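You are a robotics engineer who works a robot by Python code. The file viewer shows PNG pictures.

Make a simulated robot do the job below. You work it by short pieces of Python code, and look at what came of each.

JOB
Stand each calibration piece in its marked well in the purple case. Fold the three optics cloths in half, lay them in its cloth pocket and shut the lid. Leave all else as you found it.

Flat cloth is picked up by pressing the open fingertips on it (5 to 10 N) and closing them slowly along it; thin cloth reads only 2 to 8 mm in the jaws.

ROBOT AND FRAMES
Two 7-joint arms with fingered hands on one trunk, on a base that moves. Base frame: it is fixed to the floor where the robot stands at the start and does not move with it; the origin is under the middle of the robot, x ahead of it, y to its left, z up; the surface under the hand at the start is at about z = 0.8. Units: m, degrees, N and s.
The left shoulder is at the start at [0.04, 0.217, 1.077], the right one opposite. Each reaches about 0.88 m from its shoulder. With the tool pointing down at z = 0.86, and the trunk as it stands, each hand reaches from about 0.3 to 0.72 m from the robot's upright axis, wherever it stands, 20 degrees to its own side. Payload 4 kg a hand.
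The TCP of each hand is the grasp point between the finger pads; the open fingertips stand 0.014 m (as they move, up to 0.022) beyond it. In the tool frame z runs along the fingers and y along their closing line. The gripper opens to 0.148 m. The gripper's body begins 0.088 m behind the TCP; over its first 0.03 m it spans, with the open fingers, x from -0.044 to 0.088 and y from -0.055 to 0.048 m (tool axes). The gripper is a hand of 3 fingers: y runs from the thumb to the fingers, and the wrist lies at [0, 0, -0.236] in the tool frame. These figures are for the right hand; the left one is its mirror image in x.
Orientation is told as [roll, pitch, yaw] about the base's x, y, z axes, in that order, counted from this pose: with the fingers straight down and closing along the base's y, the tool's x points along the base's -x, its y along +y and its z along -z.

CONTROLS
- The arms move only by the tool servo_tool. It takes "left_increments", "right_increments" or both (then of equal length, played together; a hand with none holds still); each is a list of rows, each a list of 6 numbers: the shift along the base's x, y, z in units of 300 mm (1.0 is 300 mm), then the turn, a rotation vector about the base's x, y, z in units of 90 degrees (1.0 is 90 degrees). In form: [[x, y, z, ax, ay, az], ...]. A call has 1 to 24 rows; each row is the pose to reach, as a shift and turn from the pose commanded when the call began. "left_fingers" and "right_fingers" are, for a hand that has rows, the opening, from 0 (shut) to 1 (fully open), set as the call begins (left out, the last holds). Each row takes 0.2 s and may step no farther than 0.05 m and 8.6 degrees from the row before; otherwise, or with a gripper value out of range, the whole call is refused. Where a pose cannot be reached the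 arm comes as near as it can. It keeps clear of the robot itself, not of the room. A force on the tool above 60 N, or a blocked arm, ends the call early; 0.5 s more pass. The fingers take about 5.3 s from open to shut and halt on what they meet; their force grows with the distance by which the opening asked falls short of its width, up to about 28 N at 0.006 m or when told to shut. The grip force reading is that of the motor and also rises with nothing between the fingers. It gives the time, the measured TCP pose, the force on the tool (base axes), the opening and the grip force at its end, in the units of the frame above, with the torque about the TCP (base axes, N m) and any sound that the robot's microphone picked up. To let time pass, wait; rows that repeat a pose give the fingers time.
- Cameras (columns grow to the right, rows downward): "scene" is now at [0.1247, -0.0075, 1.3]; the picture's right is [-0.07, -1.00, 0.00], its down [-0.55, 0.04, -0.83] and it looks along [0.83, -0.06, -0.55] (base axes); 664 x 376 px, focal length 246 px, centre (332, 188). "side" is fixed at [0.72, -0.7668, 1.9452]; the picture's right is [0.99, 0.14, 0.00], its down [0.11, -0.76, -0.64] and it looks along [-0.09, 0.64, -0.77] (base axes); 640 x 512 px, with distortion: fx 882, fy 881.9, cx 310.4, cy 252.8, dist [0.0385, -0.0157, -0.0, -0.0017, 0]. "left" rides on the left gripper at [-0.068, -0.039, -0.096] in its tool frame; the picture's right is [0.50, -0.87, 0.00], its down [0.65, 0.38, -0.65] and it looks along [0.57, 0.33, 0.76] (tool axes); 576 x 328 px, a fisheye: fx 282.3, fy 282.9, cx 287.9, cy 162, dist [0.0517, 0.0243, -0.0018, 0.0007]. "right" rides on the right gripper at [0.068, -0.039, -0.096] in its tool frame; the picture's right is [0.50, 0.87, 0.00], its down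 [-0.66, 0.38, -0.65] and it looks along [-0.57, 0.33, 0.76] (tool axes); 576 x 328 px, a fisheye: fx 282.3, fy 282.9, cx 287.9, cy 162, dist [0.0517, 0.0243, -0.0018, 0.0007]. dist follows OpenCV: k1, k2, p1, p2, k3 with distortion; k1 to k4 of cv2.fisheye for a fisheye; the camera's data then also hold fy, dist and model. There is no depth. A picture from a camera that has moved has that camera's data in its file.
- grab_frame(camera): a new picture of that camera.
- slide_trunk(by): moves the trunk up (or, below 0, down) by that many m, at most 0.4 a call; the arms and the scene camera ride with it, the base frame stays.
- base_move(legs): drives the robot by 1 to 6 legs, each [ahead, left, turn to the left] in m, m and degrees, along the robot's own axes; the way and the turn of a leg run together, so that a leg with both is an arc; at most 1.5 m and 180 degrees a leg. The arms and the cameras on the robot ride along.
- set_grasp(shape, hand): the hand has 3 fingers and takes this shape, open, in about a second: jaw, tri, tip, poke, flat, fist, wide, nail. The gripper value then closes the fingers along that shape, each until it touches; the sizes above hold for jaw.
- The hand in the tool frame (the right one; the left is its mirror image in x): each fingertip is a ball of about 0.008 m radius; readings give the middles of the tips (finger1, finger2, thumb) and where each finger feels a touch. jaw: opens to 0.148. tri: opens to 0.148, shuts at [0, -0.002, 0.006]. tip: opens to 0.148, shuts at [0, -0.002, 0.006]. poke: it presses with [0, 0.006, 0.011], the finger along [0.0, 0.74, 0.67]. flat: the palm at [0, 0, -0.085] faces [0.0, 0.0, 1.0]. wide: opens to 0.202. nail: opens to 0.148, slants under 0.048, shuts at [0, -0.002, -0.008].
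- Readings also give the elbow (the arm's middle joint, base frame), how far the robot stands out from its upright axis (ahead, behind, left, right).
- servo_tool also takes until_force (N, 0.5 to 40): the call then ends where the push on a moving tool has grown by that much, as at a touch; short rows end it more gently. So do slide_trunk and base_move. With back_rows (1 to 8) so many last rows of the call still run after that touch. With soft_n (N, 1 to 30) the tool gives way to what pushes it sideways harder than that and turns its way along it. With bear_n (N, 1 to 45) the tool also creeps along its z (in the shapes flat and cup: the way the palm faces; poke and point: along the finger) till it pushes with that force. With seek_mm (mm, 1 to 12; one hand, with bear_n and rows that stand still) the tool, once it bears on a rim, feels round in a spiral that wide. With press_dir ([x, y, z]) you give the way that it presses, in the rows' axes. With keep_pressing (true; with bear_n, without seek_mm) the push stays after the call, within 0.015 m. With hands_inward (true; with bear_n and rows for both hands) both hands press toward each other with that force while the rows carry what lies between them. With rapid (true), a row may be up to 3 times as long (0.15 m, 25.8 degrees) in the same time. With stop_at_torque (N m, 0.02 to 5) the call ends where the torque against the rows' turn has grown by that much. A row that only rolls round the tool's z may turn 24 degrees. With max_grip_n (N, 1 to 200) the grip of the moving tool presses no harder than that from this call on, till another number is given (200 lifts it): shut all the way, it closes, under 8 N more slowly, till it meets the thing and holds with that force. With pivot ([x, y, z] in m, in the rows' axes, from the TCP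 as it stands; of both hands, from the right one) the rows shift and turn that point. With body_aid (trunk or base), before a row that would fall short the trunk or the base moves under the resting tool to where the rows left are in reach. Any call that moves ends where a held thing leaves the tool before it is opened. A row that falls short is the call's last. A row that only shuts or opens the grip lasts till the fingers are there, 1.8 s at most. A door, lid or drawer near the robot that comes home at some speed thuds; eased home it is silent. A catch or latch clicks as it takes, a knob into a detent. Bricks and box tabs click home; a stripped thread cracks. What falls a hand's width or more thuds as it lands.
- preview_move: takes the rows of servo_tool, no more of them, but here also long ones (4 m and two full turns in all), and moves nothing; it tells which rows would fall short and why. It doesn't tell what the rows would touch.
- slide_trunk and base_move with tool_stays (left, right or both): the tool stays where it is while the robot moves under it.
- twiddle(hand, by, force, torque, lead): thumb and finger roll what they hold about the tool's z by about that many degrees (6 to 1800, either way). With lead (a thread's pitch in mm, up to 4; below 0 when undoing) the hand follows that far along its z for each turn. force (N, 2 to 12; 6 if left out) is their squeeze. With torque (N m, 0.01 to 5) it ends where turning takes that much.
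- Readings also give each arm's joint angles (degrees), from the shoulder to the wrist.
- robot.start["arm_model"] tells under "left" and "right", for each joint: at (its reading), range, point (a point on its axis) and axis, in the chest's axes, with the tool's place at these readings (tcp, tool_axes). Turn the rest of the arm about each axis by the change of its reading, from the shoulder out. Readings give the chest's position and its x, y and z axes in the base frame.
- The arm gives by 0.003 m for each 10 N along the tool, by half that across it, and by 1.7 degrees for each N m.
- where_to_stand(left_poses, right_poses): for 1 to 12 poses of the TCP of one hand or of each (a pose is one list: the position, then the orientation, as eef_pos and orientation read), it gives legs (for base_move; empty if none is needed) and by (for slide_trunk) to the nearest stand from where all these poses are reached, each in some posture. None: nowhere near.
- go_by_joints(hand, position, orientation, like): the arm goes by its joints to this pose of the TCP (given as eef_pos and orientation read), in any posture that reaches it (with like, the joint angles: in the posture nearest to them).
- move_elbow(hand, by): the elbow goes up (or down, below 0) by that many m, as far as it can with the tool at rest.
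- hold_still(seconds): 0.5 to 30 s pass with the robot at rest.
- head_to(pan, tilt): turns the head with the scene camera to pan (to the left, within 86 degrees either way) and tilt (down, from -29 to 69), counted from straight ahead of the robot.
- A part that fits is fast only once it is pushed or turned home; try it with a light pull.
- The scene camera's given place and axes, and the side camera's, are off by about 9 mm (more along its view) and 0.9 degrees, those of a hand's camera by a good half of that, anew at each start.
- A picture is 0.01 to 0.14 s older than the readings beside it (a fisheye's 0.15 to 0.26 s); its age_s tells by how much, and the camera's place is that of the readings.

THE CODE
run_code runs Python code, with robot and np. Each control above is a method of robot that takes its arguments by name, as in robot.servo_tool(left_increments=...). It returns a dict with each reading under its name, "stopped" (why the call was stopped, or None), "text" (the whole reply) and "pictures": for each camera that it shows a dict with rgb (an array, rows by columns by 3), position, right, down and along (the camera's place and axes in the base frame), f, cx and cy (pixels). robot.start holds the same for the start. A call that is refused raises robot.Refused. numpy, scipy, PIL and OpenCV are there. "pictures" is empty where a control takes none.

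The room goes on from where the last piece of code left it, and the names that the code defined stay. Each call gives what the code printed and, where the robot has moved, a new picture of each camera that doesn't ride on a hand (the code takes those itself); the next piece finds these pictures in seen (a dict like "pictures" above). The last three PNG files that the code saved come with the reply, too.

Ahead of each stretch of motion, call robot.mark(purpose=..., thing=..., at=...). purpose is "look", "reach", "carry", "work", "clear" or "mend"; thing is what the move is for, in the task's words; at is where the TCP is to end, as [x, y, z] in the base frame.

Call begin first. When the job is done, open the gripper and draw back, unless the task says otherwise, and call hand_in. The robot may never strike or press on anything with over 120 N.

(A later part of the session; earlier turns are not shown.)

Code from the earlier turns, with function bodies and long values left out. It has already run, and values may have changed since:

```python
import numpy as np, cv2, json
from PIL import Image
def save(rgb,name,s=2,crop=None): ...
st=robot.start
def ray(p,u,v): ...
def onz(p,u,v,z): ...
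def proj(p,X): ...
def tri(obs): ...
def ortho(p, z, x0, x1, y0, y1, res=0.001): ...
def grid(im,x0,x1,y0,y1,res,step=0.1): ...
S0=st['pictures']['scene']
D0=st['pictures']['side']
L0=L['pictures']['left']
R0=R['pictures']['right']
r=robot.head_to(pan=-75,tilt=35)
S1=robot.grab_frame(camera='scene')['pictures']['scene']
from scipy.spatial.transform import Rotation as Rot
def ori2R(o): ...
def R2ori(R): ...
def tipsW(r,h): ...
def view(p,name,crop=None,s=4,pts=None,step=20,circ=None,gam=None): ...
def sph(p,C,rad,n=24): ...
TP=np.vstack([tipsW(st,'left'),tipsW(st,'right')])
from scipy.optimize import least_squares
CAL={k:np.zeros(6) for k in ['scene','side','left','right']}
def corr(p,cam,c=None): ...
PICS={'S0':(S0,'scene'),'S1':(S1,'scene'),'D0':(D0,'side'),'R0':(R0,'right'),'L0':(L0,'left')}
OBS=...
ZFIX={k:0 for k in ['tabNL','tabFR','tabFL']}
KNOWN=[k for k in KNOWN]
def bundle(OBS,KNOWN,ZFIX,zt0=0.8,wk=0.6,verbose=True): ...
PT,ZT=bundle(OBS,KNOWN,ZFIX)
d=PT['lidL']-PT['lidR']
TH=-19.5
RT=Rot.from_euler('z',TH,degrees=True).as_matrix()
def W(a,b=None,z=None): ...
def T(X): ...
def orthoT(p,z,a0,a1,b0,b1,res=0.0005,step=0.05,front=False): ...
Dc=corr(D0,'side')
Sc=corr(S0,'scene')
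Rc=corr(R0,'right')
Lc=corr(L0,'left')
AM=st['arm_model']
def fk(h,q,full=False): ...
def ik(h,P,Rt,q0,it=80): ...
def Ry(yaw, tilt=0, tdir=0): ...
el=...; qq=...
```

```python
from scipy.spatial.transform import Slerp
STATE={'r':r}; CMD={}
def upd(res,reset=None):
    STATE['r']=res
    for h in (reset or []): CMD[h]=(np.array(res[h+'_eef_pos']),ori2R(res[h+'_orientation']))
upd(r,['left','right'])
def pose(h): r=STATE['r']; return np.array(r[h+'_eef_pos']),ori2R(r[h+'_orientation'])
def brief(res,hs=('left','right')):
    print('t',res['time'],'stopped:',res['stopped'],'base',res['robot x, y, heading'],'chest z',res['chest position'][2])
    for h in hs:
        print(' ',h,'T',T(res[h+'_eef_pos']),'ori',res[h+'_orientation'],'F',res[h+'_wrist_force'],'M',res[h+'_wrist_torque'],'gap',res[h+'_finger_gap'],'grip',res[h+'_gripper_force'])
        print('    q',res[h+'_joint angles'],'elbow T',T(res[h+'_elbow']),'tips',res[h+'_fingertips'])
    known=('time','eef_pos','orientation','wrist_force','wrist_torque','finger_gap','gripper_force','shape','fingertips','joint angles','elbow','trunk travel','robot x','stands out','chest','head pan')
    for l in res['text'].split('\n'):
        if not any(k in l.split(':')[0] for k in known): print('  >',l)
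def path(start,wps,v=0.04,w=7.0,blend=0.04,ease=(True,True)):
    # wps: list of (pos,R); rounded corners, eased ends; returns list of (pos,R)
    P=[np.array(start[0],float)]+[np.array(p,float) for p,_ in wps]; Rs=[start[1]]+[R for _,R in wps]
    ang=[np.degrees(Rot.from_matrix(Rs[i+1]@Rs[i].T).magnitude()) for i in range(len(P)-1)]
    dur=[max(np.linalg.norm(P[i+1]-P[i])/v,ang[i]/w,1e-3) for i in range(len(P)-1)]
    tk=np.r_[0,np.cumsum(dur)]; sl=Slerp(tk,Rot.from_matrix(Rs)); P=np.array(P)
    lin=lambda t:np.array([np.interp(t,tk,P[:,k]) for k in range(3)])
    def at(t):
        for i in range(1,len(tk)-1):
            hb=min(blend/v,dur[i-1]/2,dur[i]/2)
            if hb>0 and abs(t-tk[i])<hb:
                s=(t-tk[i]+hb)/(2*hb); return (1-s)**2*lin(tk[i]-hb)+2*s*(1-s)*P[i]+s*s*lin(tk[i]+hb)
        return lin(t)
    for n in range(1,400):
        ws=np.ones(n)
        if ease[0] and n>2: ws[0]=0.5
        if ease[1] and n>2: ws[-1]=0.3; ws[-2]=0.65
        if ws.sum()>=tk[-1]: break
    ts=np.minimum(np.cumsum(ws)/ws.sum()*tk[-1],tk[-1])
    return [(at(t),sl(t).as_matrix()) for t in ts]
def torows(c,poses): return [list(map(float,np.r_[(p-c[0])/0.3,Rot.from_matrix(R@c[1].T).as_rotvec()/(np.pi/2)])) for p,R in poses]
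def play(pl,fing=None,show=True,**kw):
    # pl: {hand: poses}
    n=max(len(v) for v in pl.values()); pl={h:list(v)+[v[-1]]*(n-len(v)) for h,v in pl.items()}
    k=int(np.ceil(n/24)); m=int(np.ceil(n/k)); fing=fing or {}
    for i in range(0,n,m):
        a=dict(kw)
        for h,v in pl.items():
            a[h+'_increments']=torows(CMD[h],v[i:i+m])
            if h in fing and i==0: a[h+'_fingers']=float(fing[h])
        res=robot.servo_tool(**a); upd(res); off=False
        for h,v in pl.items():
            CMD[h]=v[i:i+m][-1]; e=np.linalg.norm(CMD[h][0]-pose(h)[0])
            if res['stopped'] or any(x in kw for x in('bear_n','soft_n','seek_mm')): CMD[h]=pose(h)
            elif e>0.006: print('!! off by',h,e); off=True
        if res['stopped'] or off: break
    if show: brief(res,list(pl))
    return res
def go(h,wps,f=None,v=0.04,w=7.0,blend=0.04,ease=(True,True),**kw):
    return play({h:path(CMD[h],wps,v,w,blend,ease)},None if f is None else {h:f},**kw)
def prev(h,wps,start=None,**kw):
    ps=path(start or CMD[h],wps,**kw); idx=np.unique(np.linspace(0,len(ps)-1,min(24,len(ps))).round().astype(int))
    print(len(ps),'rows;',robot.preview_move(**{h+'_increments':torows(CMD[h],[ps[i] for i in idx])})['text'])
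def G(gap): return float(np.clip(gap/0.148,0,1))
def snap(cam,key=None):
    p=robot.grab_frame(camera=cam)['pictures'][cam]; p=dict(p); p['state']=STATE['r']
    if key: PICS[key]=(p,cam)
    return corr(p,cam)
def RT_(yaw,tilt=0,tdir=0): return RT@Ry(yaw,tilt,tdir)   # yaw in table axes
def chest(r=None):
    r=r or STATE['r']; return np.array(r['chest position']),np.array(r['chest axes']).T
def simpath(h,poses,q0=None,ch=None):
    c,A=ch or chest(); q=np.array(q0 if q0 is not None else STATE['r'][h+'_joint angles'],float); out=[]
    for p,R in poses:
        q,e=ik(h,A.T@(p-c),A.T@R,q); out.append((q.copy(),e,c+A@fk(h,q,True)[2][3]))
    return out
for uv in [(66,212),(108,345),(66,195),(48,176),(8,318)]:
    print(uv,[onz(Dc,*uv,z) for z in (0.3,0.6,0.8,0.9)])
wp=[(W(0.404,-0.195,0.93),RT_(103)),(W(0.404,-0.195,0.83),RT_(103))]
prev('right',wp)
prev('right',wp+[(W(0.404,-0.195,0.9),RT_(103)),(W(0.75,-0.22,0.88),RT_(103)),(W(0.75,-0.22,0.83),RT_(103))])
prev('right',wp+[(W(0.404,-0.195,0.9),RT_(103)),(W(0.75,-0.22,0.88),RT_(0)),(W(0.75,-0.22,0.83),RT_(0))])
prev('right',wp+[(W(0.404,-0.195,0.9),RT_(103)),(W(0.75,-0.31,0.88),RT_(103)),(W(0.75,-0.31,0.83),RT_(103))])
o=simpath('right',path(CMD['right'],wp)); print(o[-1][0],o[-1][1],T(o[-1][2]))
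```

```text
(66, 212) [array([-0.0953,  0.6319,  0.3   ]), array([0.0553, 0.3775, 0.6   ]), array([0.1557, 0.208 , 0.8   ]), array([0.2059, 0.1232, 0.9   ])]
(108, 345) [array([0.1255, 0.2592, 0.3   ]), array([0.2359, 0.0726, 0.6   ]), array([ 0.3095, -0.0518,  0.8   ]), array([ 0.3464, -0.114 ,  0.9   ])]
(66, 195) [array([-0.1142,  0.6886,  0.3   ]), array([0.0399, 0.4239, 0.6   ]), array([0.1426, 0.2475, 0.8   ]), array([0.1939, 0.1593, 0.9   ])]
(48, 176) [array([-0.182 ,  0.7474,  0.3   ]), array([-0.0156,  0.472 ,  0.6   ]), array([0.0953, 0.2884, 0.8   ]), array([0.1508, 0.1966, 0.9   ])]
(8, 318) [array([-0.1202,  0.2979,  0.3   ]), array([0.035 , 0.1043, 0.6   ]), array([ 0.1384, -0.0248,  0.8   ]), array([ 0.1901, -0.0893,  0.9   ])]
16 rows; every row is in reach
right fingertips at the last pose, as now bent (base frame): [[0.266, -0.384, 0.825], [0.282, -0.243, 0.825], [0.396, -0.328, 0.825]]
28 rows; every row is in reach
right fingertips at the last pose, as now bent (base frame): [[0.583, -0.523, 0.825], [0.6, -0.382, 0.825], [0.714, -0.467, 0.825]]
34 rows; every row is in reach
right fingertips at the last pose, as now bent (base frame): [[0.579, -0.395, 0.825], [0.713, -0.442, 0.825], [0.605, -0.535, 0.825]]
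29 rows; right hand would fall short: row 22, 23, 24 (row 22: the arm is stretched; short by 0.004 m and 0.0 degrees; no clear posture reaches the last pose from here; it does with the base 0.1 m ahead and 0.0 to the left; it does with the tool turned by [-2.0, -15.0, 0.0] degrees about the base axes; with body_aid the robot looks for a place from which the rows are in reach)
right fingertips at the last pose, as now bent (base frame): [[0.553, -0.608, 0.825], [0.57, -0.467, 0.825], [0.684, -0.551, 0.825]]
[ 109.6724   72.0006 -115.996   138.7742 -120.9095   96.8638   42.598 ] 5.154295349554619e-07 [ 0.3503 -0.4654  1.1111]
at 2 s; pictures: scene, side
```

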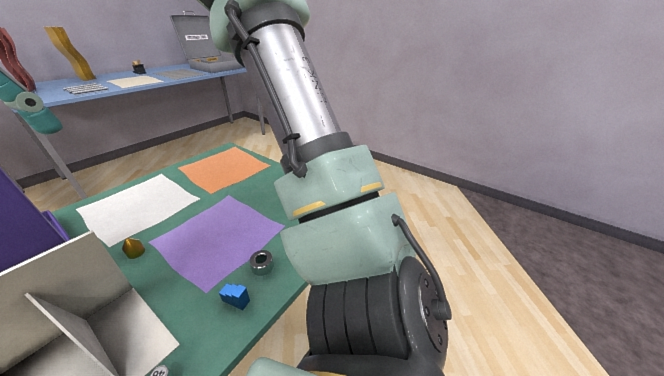

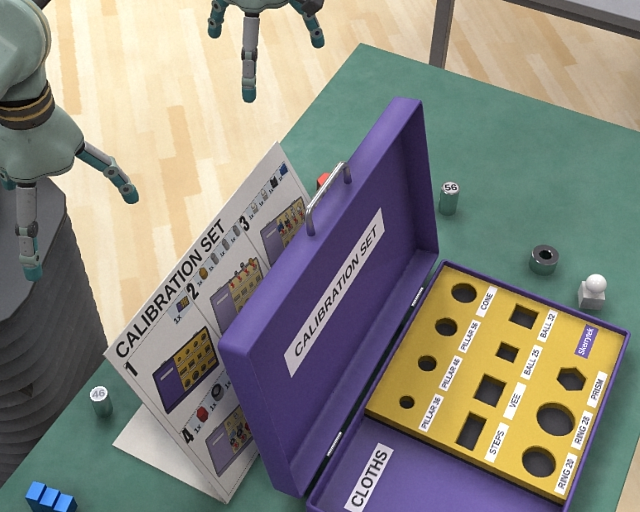

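```python
u=np.array([np.cos(np.radians(13.3)),np.sin(np.radians(13.3))]); c=np.array([0.404,-0.1933]); g=c+0.012*u
robot.mark(purpose='reach',thing='steps calibration piece',at=list(W(*g,0.825)))
go('right',[(W(0.40,-0.195,1.13),RT_(50)),(W(*g,0.89),RT_(103.3))],f=G(0.05),blend=0.06)
p=snap('right','R1')
def boxpts(c,ang,l,w,z0,z1,n=12):
    u=np.array([np.cos(np.radians(ang)),np.sin(np.radians(ang))]); v=np.array([-u[1],u[0]])
    C=[np.array(c)+sx*l/2*u+sy*w/2*v for sx,sy in[(1,1),(1,-1),(-1,-1),(-1,1)]]; o=[]
    for i in range(4):
        for s in np.linspace(0,1,n):
            q=C[i]*(1-s)+C[(i+1)%4]*s; o+=[W(*q,z0),W(*q,z1)]
    return np.array(o)
def circpts(c,rad,zs,n=36): return np.array([W(c[0]+rad*np.cos(t),c[1]+rad*np.sin(t),z) for z in zs for t in np.linspace(0,2*np.pi,n,endpoint=False)])
pts=np.vstack([boxpts(c,13.3,0.054,0.024,ZT,ZT),boxpts(c-0.018*u,13.3,0.018,0.024,ZT+0.048,ZT+0.048),boxpts(c+0.018*u,13.3,0.018,0.024,ZT+0.032,ZT+0.032),circpts((0.4218,-0.2827),0.025,[ZT,ZT+0.032])])
view(p,'a.png',None,2.8,np.vstack([proj(p,pts)]+[sph(p,x,0.008) for x in tipsW(STATE['r'],'right')]))
```

```text
t 6.0 stopped: None base [0.0024, 0.0017, 0.0] chest z 1.0766
  right T [ 0.4144 -0.1906  0.8912] ori [0.2, -0.3, 83.7] F [0.1, 0.1, -0.2] M [-0.01, 0.0, 0.0] gap 0.0496 grip 0.1
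    q [121.1, 70.8, -114.8, 136.4, -112.2, 103.8, 36.9] elbow T [ 0.3464 -0.4629  1.142 ] tips [[0.0275, 0.016, 0.0062], [-0.028, 0.0161, 0.0058], [-0.0001, -0.0325, 0.0057]]
  > right joints allow a turn about the tool's z of: [140.0, -210.0]
at 6 s; pictures: scene, side, a.png
```

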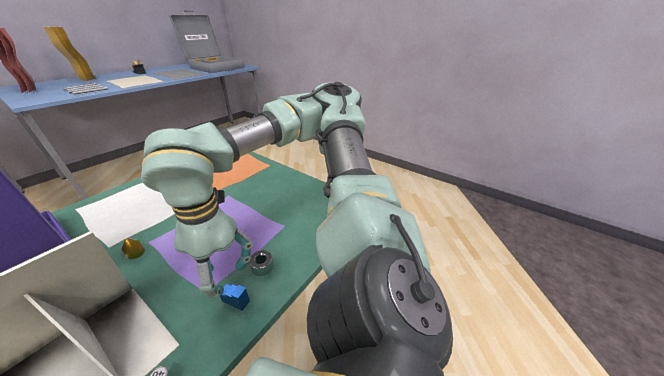

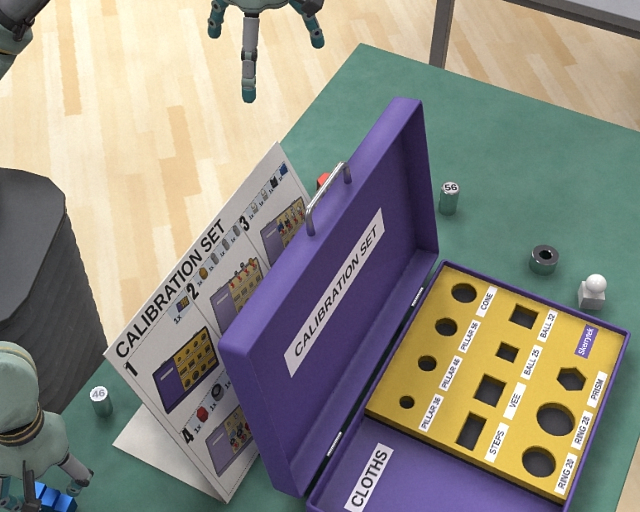

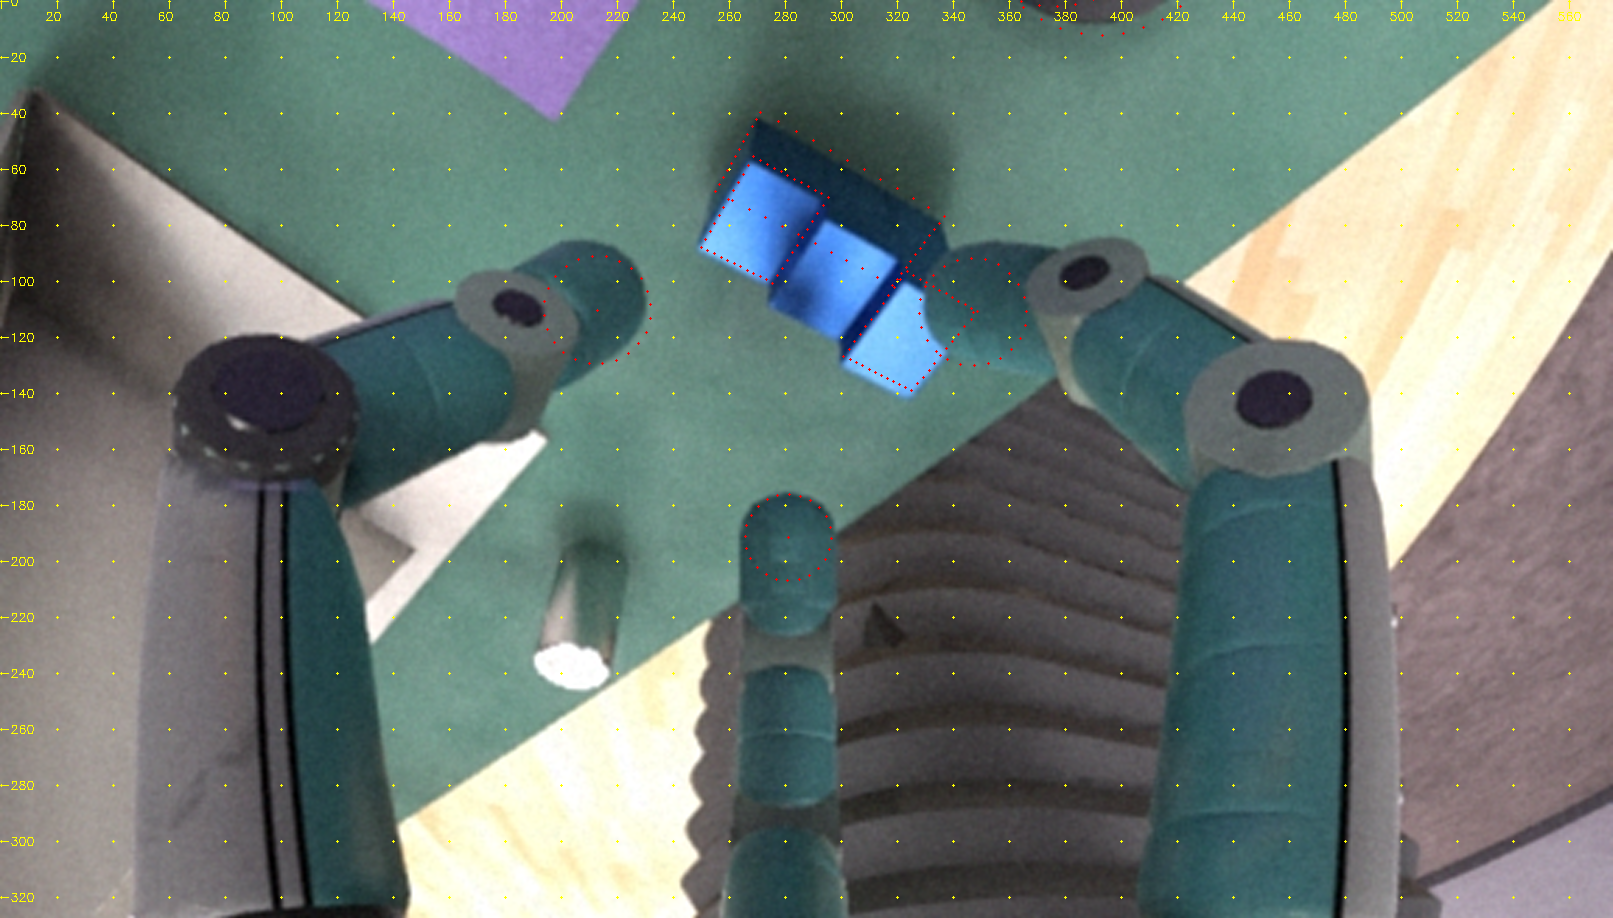

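```python
go('right',[(W(*g,0.825),RT_(103.3))],v=0.025,show=False)
def shut(h,n=14,f=0.0,rows=1,**kw):
    return play({h:[CMD[h]]*rows},{h:f},max_grip_n=n,**kw)
shut('right',14)
p=snap('right','R2')
view(p,'a.png',None,2.8,np.vstack([proj(p,pts)]+[sph(p,x,0.008) for x in tipsW(STATE['r'],'right')]))
```

```text
t 9.4 stopped: None base [0.0024, 0.0017, 0.0] chest z 1.0768
  right T [ 0.4144 -0.1907  0.8261] ori [0.2, -0.3, 83.6] F [0.4, 0.3, -0.2] M [-0.06, -0.01, 0.01] gap 0.0288 grip 10.4
    q [112.4, 70.5, -120.1, 137.3, -119.5, 93.7, 43.2] elbow T [ 0.3549 -0.4599  1.12  ] tips [[0.0169, 0.0095, 0.005], [-0.0177, 0.0085, 0.0055], [-0.0007, -0.0195, 0.005]]
  > left_mean force: [0.28, 0.1, 0.09]
  > right_mean force: [0.16, 0.38, 0.37]
  > right_touch: [[0.012, 0.0098, 0.0051], [-0.012, 0.0089, 0.0052], [0.0003, -0.0149, 0.0049]]
  > right joints allow a turn about the tool's z of: [130.0, -220.0]
at 9 s; pictures: scene, side, a.png
```

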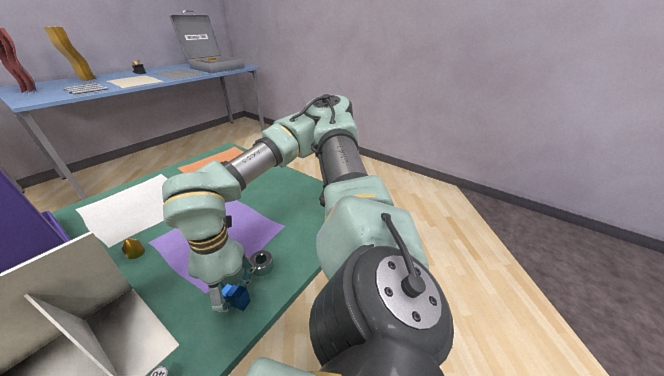

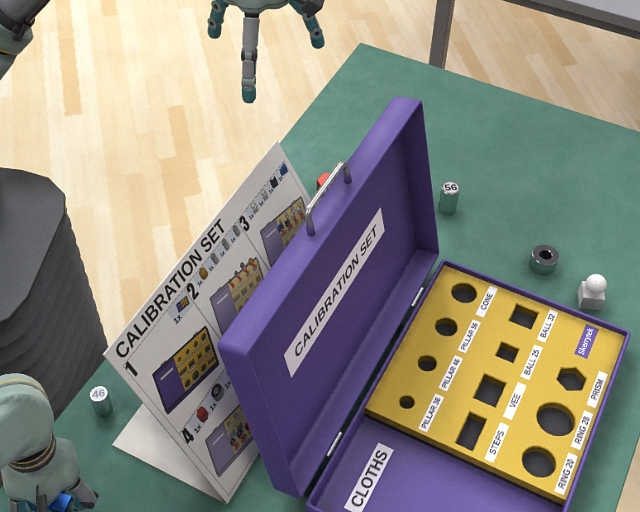

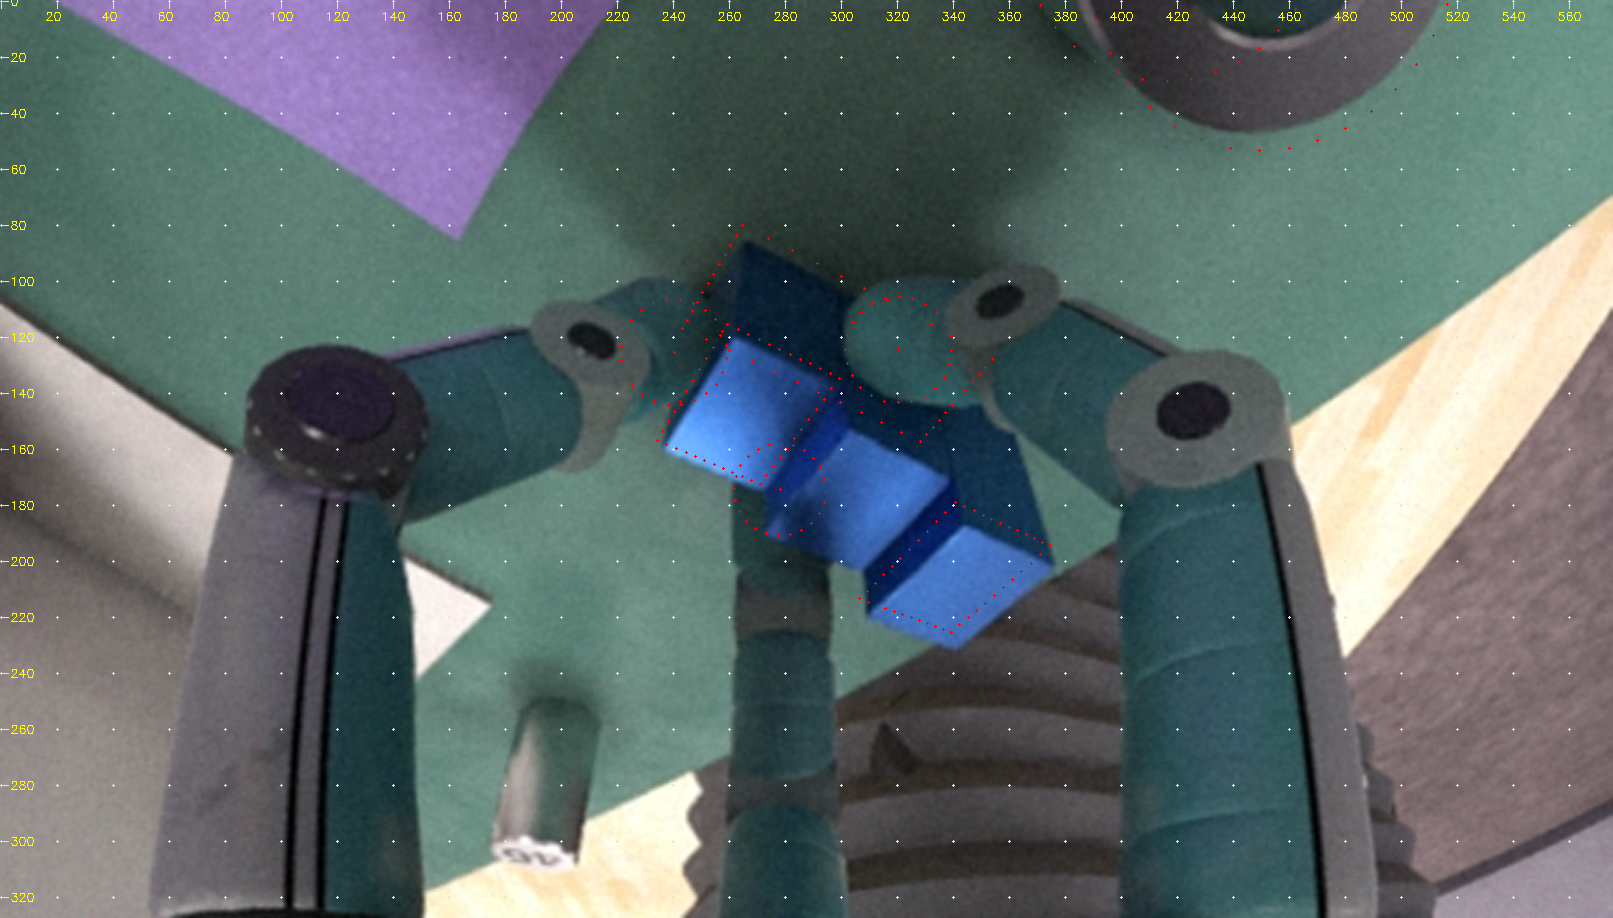

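```python
s=(0.747,-0.297)
robot.mark(purpose='carry',thing='steps calibration piece',at=list(W(*s,0.825)))
go('right',[(W(*g,0.88),RT_(103.3)),(W(*s,0.875),RT_(0)),(W(*s,0.832),RT_(0))],blend=0.035)
p=snap('right','R3'); view(p,'a.png',None,2.5)
def touchdown(h,dz=0.012,F=3.5,step=0.003,**kw):
    P,R=CMD[h]; n=int(np.ceil(dz/step))
    return play({h:[(P-[0,0,dz*(i+1)/n],R) for i in range(n)]},until_force=F,**kw)
touchdown('right')
```

```text
t 13.8 stopped: None base [0.0024, 0.0017, 0.0] chest z 1.0764
  right T [ 0.7486 -0.2976  0.8331] ori [0.0, -0.1, -19.6] F [0.2, 0.3, -0.7] M [-0.07, 0.04, 0.01] gap 0.0278 grip 13.9
    q [94.0, 39.0, -111.4, 24.3, -103.3, 102.2, 61.8] elbow T [ 0.4643 -0.2865  1.087 ] tips [[0.0171, 0.0099, 0.0047], [-0.0174, 0.0097, 0.0045], [-0.0007, -0.0191, 0.0041]]
  > right_touch: [[0.0124, 0.0098, 0.0047], [-0.0116, 0.01, 0.005], [0.0001, -0.0124, 0.004]]
  > right joints allow a turn about the tool's z of: [120.0, -230.0]
t 15.3 stopped: stopped in row 4 (right hand): the force on the tool changed by as much as was asked; the commanded pose now lies on the row's line, as far along as the tool got base [0.0024, 0.0017, 0.0] chest z 1.0764
  right T [ 0.7485 -0.2977  0.8253] ori [0.1, -0.1, -19.6] F [0.0, -0.4, 1.4] M [-0.03, -0.02, -0.01] gap 0.0278 grip 13.9
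    q [92.9, 38.7, -110.9, 23.5, -102.9, 101.5, 61.7] elbow T [ 0.4645 -0.2842  1.082 ] tips [[0.0171, 0.0099, 0.0047], [-0.0174, 0.0097, 0.0045], [-0.0007, -0.0191, 0.0041]]
  > right_touch: [[0.0118, 0.0105, 0.0048], [-0.0117, 0.0096, 0.0049], [-0.0004, -0.014, 0.0041]]
  > right joints allow a turn about the tool's z of: [120.0, -230.0]
  > stopped in row 4 (right hand): the force on the tool changed by as much as was asked; the commanded pose now lies on the row's line, as far along as the tool got
at 15 s; pictures: scene, side, a.png
```

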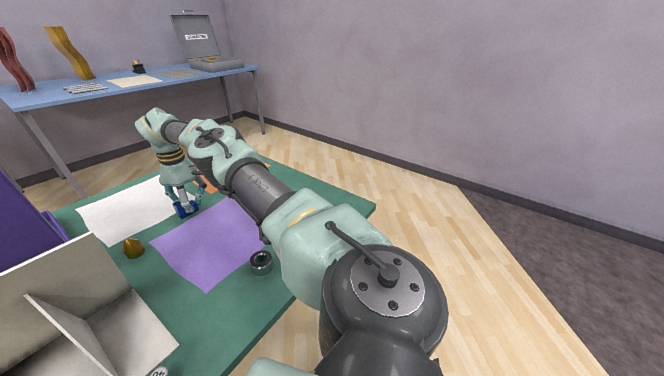

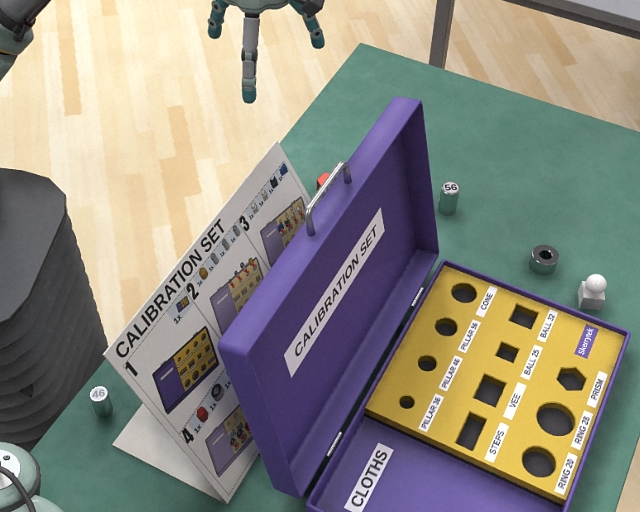

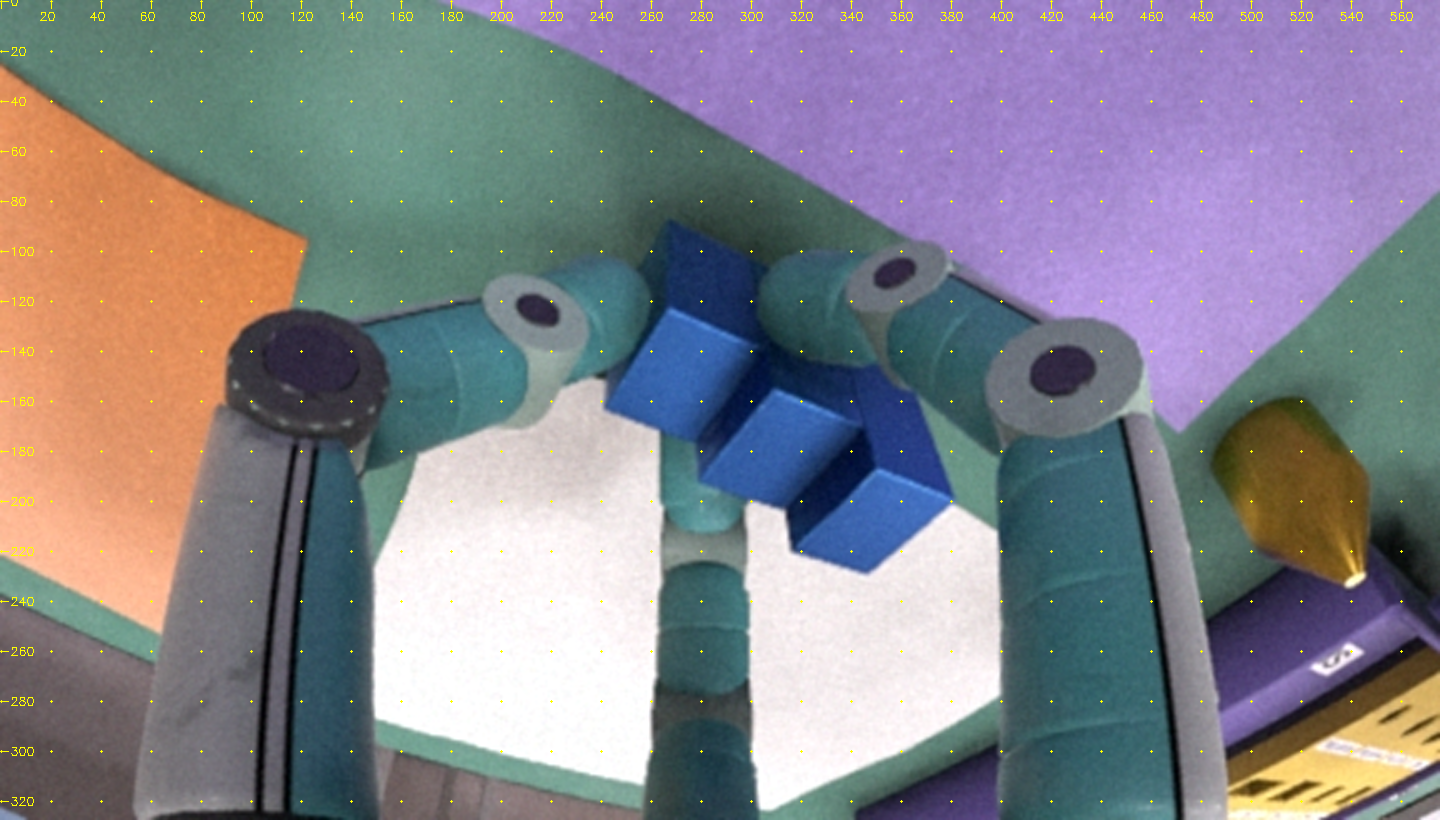

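```python
robot.mark(purpose='clear',thing='steps calibration piece',at=list(W(*s,0.885)))
play({'right':[CMD['right']]},{'right':G(0.046)},show=False)
PICS['R4']=(dict(robot.grab_frame(camera='right')['pictures']['right']),'right')
g=np.array([0.4218,-0.2827])
robot.mark(purpose='reach',thing='ring 28 calibration piece',at=list(W(*g,0.824)))
go('right',[(W(*s,0.895),RT_(0)),(W(*g,0.875),RT_(60))],f=G(0.072),blend=0.03)
p=snap('right','R5')
view(p,'a.png',None,2.8,np.vstack([proj(p,circpts(g,0.025,[ZT,ZT+0.032]))]+[sph(p,x,0.008) for x in tipsW(STATE['r'],'right')]))
view(PICS['R4'][0],'b.png',None,2.8)
```

```text
t 19.6 stopped: None base [0.0024, 0.0017, 0.0] chest z 1.0765
  right T [ 0.4189 -0.2825  0.8751] ori [-0.3, -0.2, 40.6] F [0.7, 0.1, 0.1] M [0.0, 0.1, 0.02] gap 0.0707 grip 0.1
    q [120.4, 88.1, -113.0, 133.6, -123.3, 115.9, 56.3] elbow T [ 0.2694 -0.521   1.087 ] tips [[0.0375, 0.022, 0.0063], [-0.0375, 0.0223, 0.0049], [-0.0005, -0.0436, 0.0058]]
  > right joints allow a turn about the tool's z of: [110.0, -230.0]
at 20 s; pictures: scene, side, a.png, b.png
```

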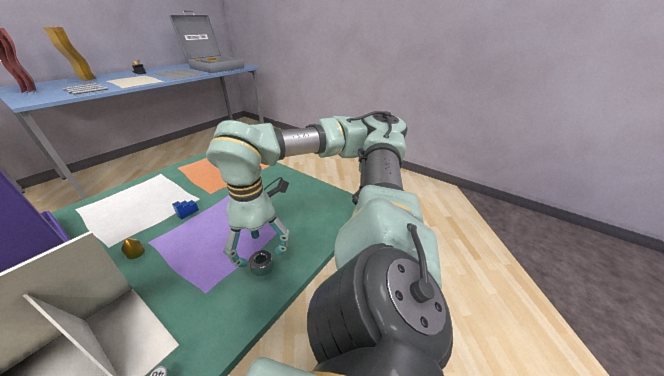

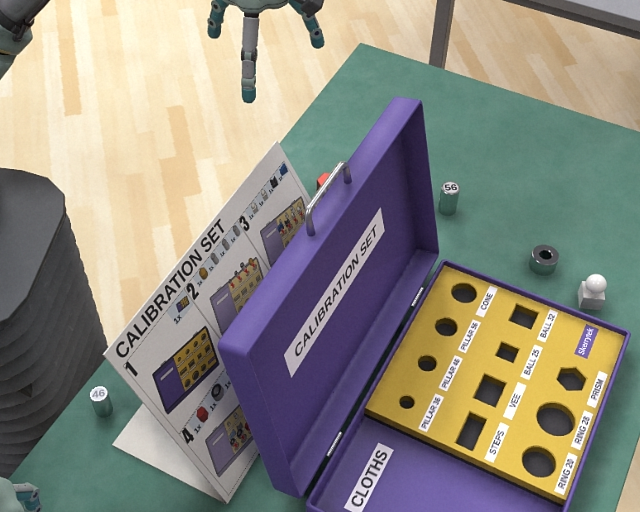

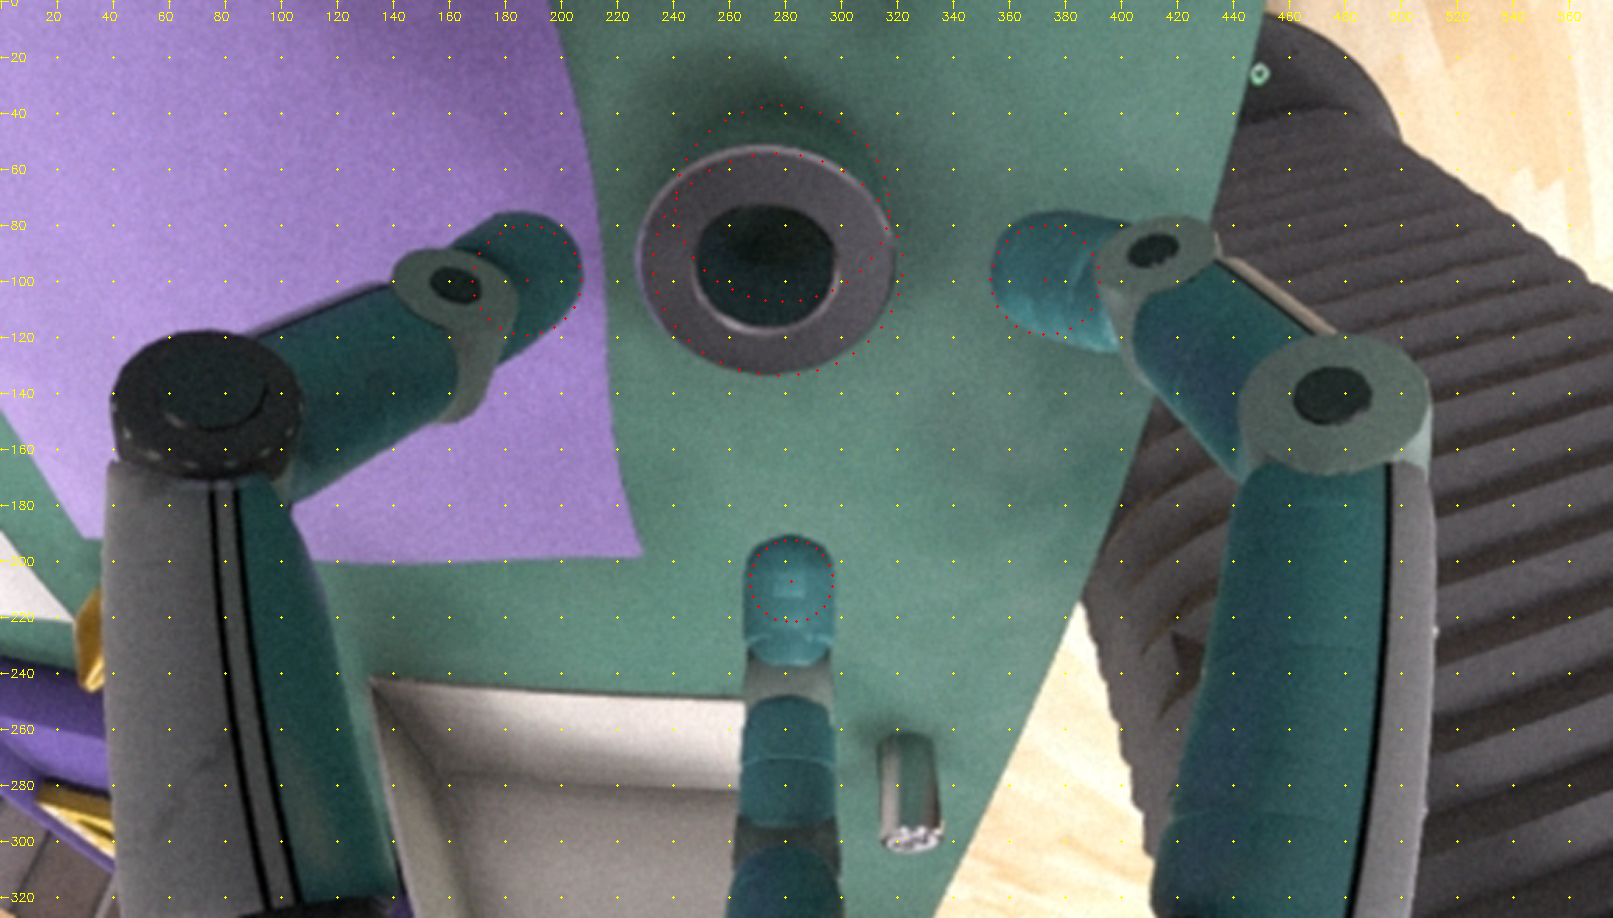

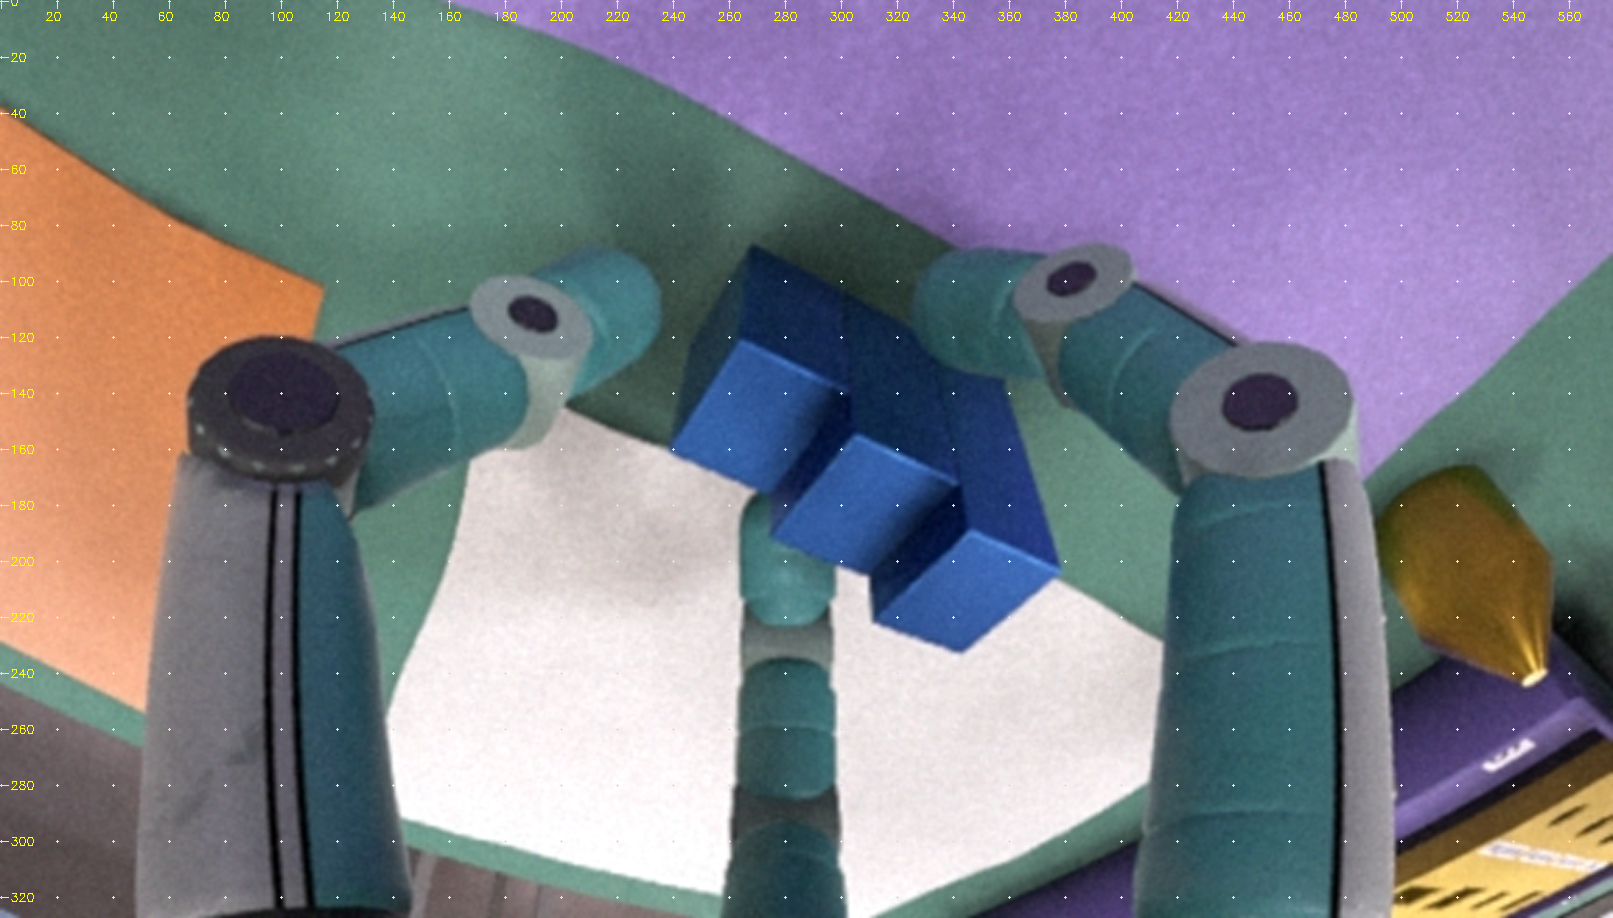

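```python
def sync(h): CMD[h]=pose(h)
def circfit(p,uvs,z):
    P=np.array([T(onz(p,u,v,z))[:2] for u,v in uvs]); A=np.c_[2*P,np.ones(len(P))]; s=np.linalg.lstsq(A,(P**2).sum(1),rcond=None)[0]
    return s[:2],np.sqrt(s[2]+s[0]**2+s[1]**2)
g,rad=circfit(p,[(227,92),(272,51),(319,92),(274,133)],ZT+0.032); print(g,rad)
sync('right')
go('right',[(W(*g,0.823),RT_(60))],v=0.025,show=False)
shut('right',16)
PICS['R6']=(dict(robot.grab_frame(camera='right')['pictures']['right']),'right')
view(PICS['R6'][0],'a.png',None,2.8)
```

```text
[ 0.4242 -0.2838] 0.025730252892792273
t 22.4 stopped: None base [0.0024, 0.0017, 0.0] chest z 1.0764
  right T [ 0.4242 -0.2833  0.8227] ori [0.1, 0.3, 40.6] F [0.8, 0.1, 0.1] M [-0.1, 0.01, 0.03] gap 0.0464 grip 15.8
    q [112.5, 87.5, -116.8, 132.4, -125.2, 104.3, 61.4] elbow T [ 0.2737 -0.5184  1.081 ] tips [[0.0259, 0.0151, 0.0064], [-0.0267, 0.0148, 0.0057], [0.0004, -0.0326, 0.0063]]
  > left_mean force: [0.39, 0.56, 0.42]
  > right_mean force: [0.3, 0.16, 0.48]
  > right_touch: [[0.0218, 0.0129, 0.0058], [-0.0221, 0.0132, 0.006], [0.0, -0.0265, 0.0056]]
  > right joints allow a turn about the tool's z of: [110.0, -230.0]
at 22 s; pictures: scene, side, a.png
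```

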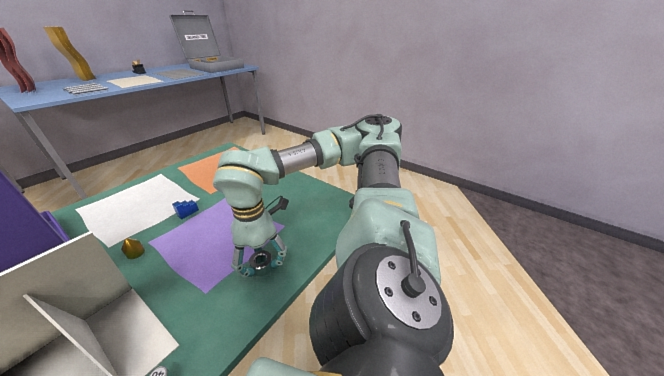

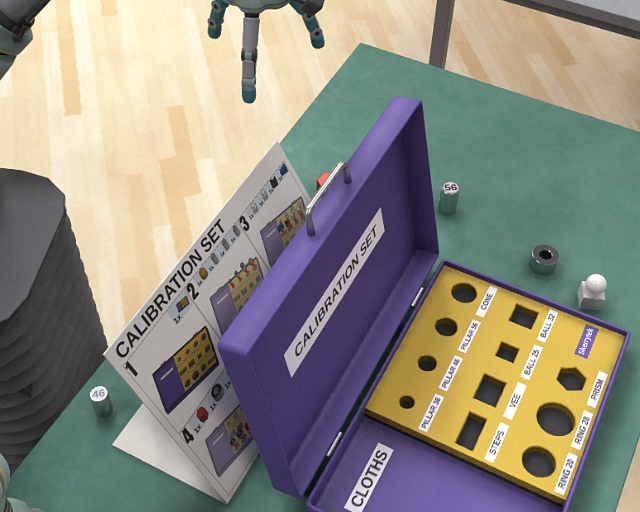

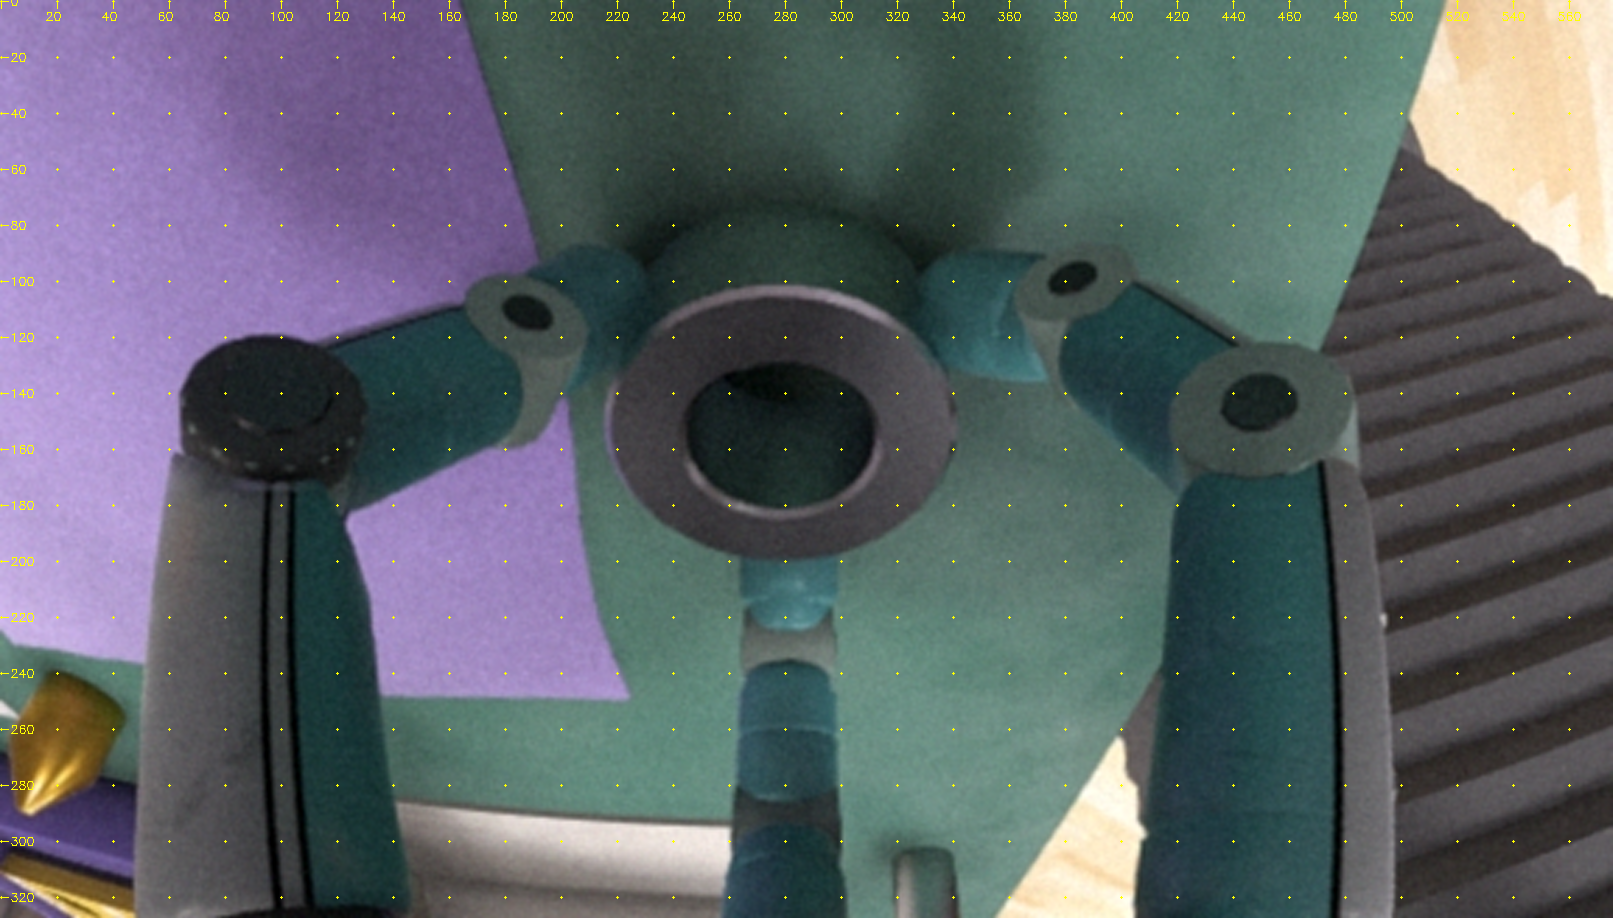

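```python
s=(0.751,-0.205)
robot.mark(purpose='carry',thing='ring 28 calibration piece',at=list(W(*s,0.823)))
go('right',[(W(*g,0.865),RT_(60)),(W(*s,0.865),RT_(60)),(W(*s,0.830),RT_(60))],blend=0.035)
res=touchdown('right')
if res['stopped']:
    robot.mark(purpose='clear',thing='ring 28 calibration piece',at=list(W(*s,0.885)))
    play({'right':[CMD['right']]},{'right':G(0.066)},show=False)
    p=snap('right','R7'); view(p,'a.png',None,2.8)
g=np.array([0.3702,-0.0394])
wp=[(W(*s,0.89),RT_(60)),(W(0.42,-0.2,0.90),RT_(60)),(W(0.362,-0.13,0.895),RT_(60)),(W(*g,0.885),RT_(60,4,20))]
prev('right',wp)
o=simpath('right',path(CMD['right'],wp)); print(o[-1][0],o[-1][1],T(o[-1][2]))
```

```text
t 25.5 stopped: None base [0.0024, 0.0017, 0.0] chest z 1.077
  right T [ 0.7534 -0.2041  0.8297] ori [0.3, 0.3, 40.6] F [0.2, 0.4, -3.4] M [-0.05, 0.02, 0.01] gap 0.0464 grip 15.9
    q [94.6, 31.5, -115.2, 27.3, -98.8, 100.4, 12.1] elbow T [ 0.4732 -0.2398  1.091 ] tips [[0.0259, 0.0151, 0.0064], [-0.0267, 0.0148, 0.0057], [0.0004, -0.0326, 0.0063]]
  > right_touch: [[0.0225, 0.0126, 0.0058], [-0.0231, 0.0129, 0.0063], [-0.0001, -0.0271, 0.0058]]
  > right joints allow a turn about the tool's z of: [160.0, -180.0]
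t 26.9 stopped: stopped in row 4 (right hand): the force on the tool changed by as much as was asked; the commanded pose now lies on the row's line, as far along as the tool got base [0.0024, 0.0017, 0.0] chest z 1.077
  right T [ 0.7539 -0.2044  0.8231] ori [0.2, 0.2, 40.5] F [0.0, 0.9, -2.1] M [-0.02, 0.0, 0.02] gap 0.0464 grip 16.2
    q [93.9, 31.4, -114.9, 26.9, -98.6, 99.6, 12.2] elbow T [ 0.4732 -0.2398  1.087 ] tips [[0.0259, 0.0151, 0.0064], [-0.0261, 0.0153, 0.0063], [0.0004, -0.0326, 0.0063]]
  > right_touch: [[0.0219, 0.0132, 0.0054], [-0.0218, 0.0118, 0.006], [0.0006, -0.0268, 0.0058]]
  > right joints allow a turn about the tool's z of: [160.0, -180.0]
  > stopped in row 4 (right hand): the force on the tool changed by as much as was asked; the commanded pose now lies on the row's line, as far along as the tool got
17 rows; every row is in reach
right fingertips at the last pose, as now bent (base frame): [[0.293, -0.167, 0.876], [0.347, -0.122, 0.88], [0.36, -0.191, 0.881]]
[ 104.863    41.8325  -97.4732  140.2682 -116.1745  100.7907  115.9712] 8.291759668588719e-07 [ 0.4523 -0.3053  1.1483]
at 28 s; pictures: scene, side, a.png
```

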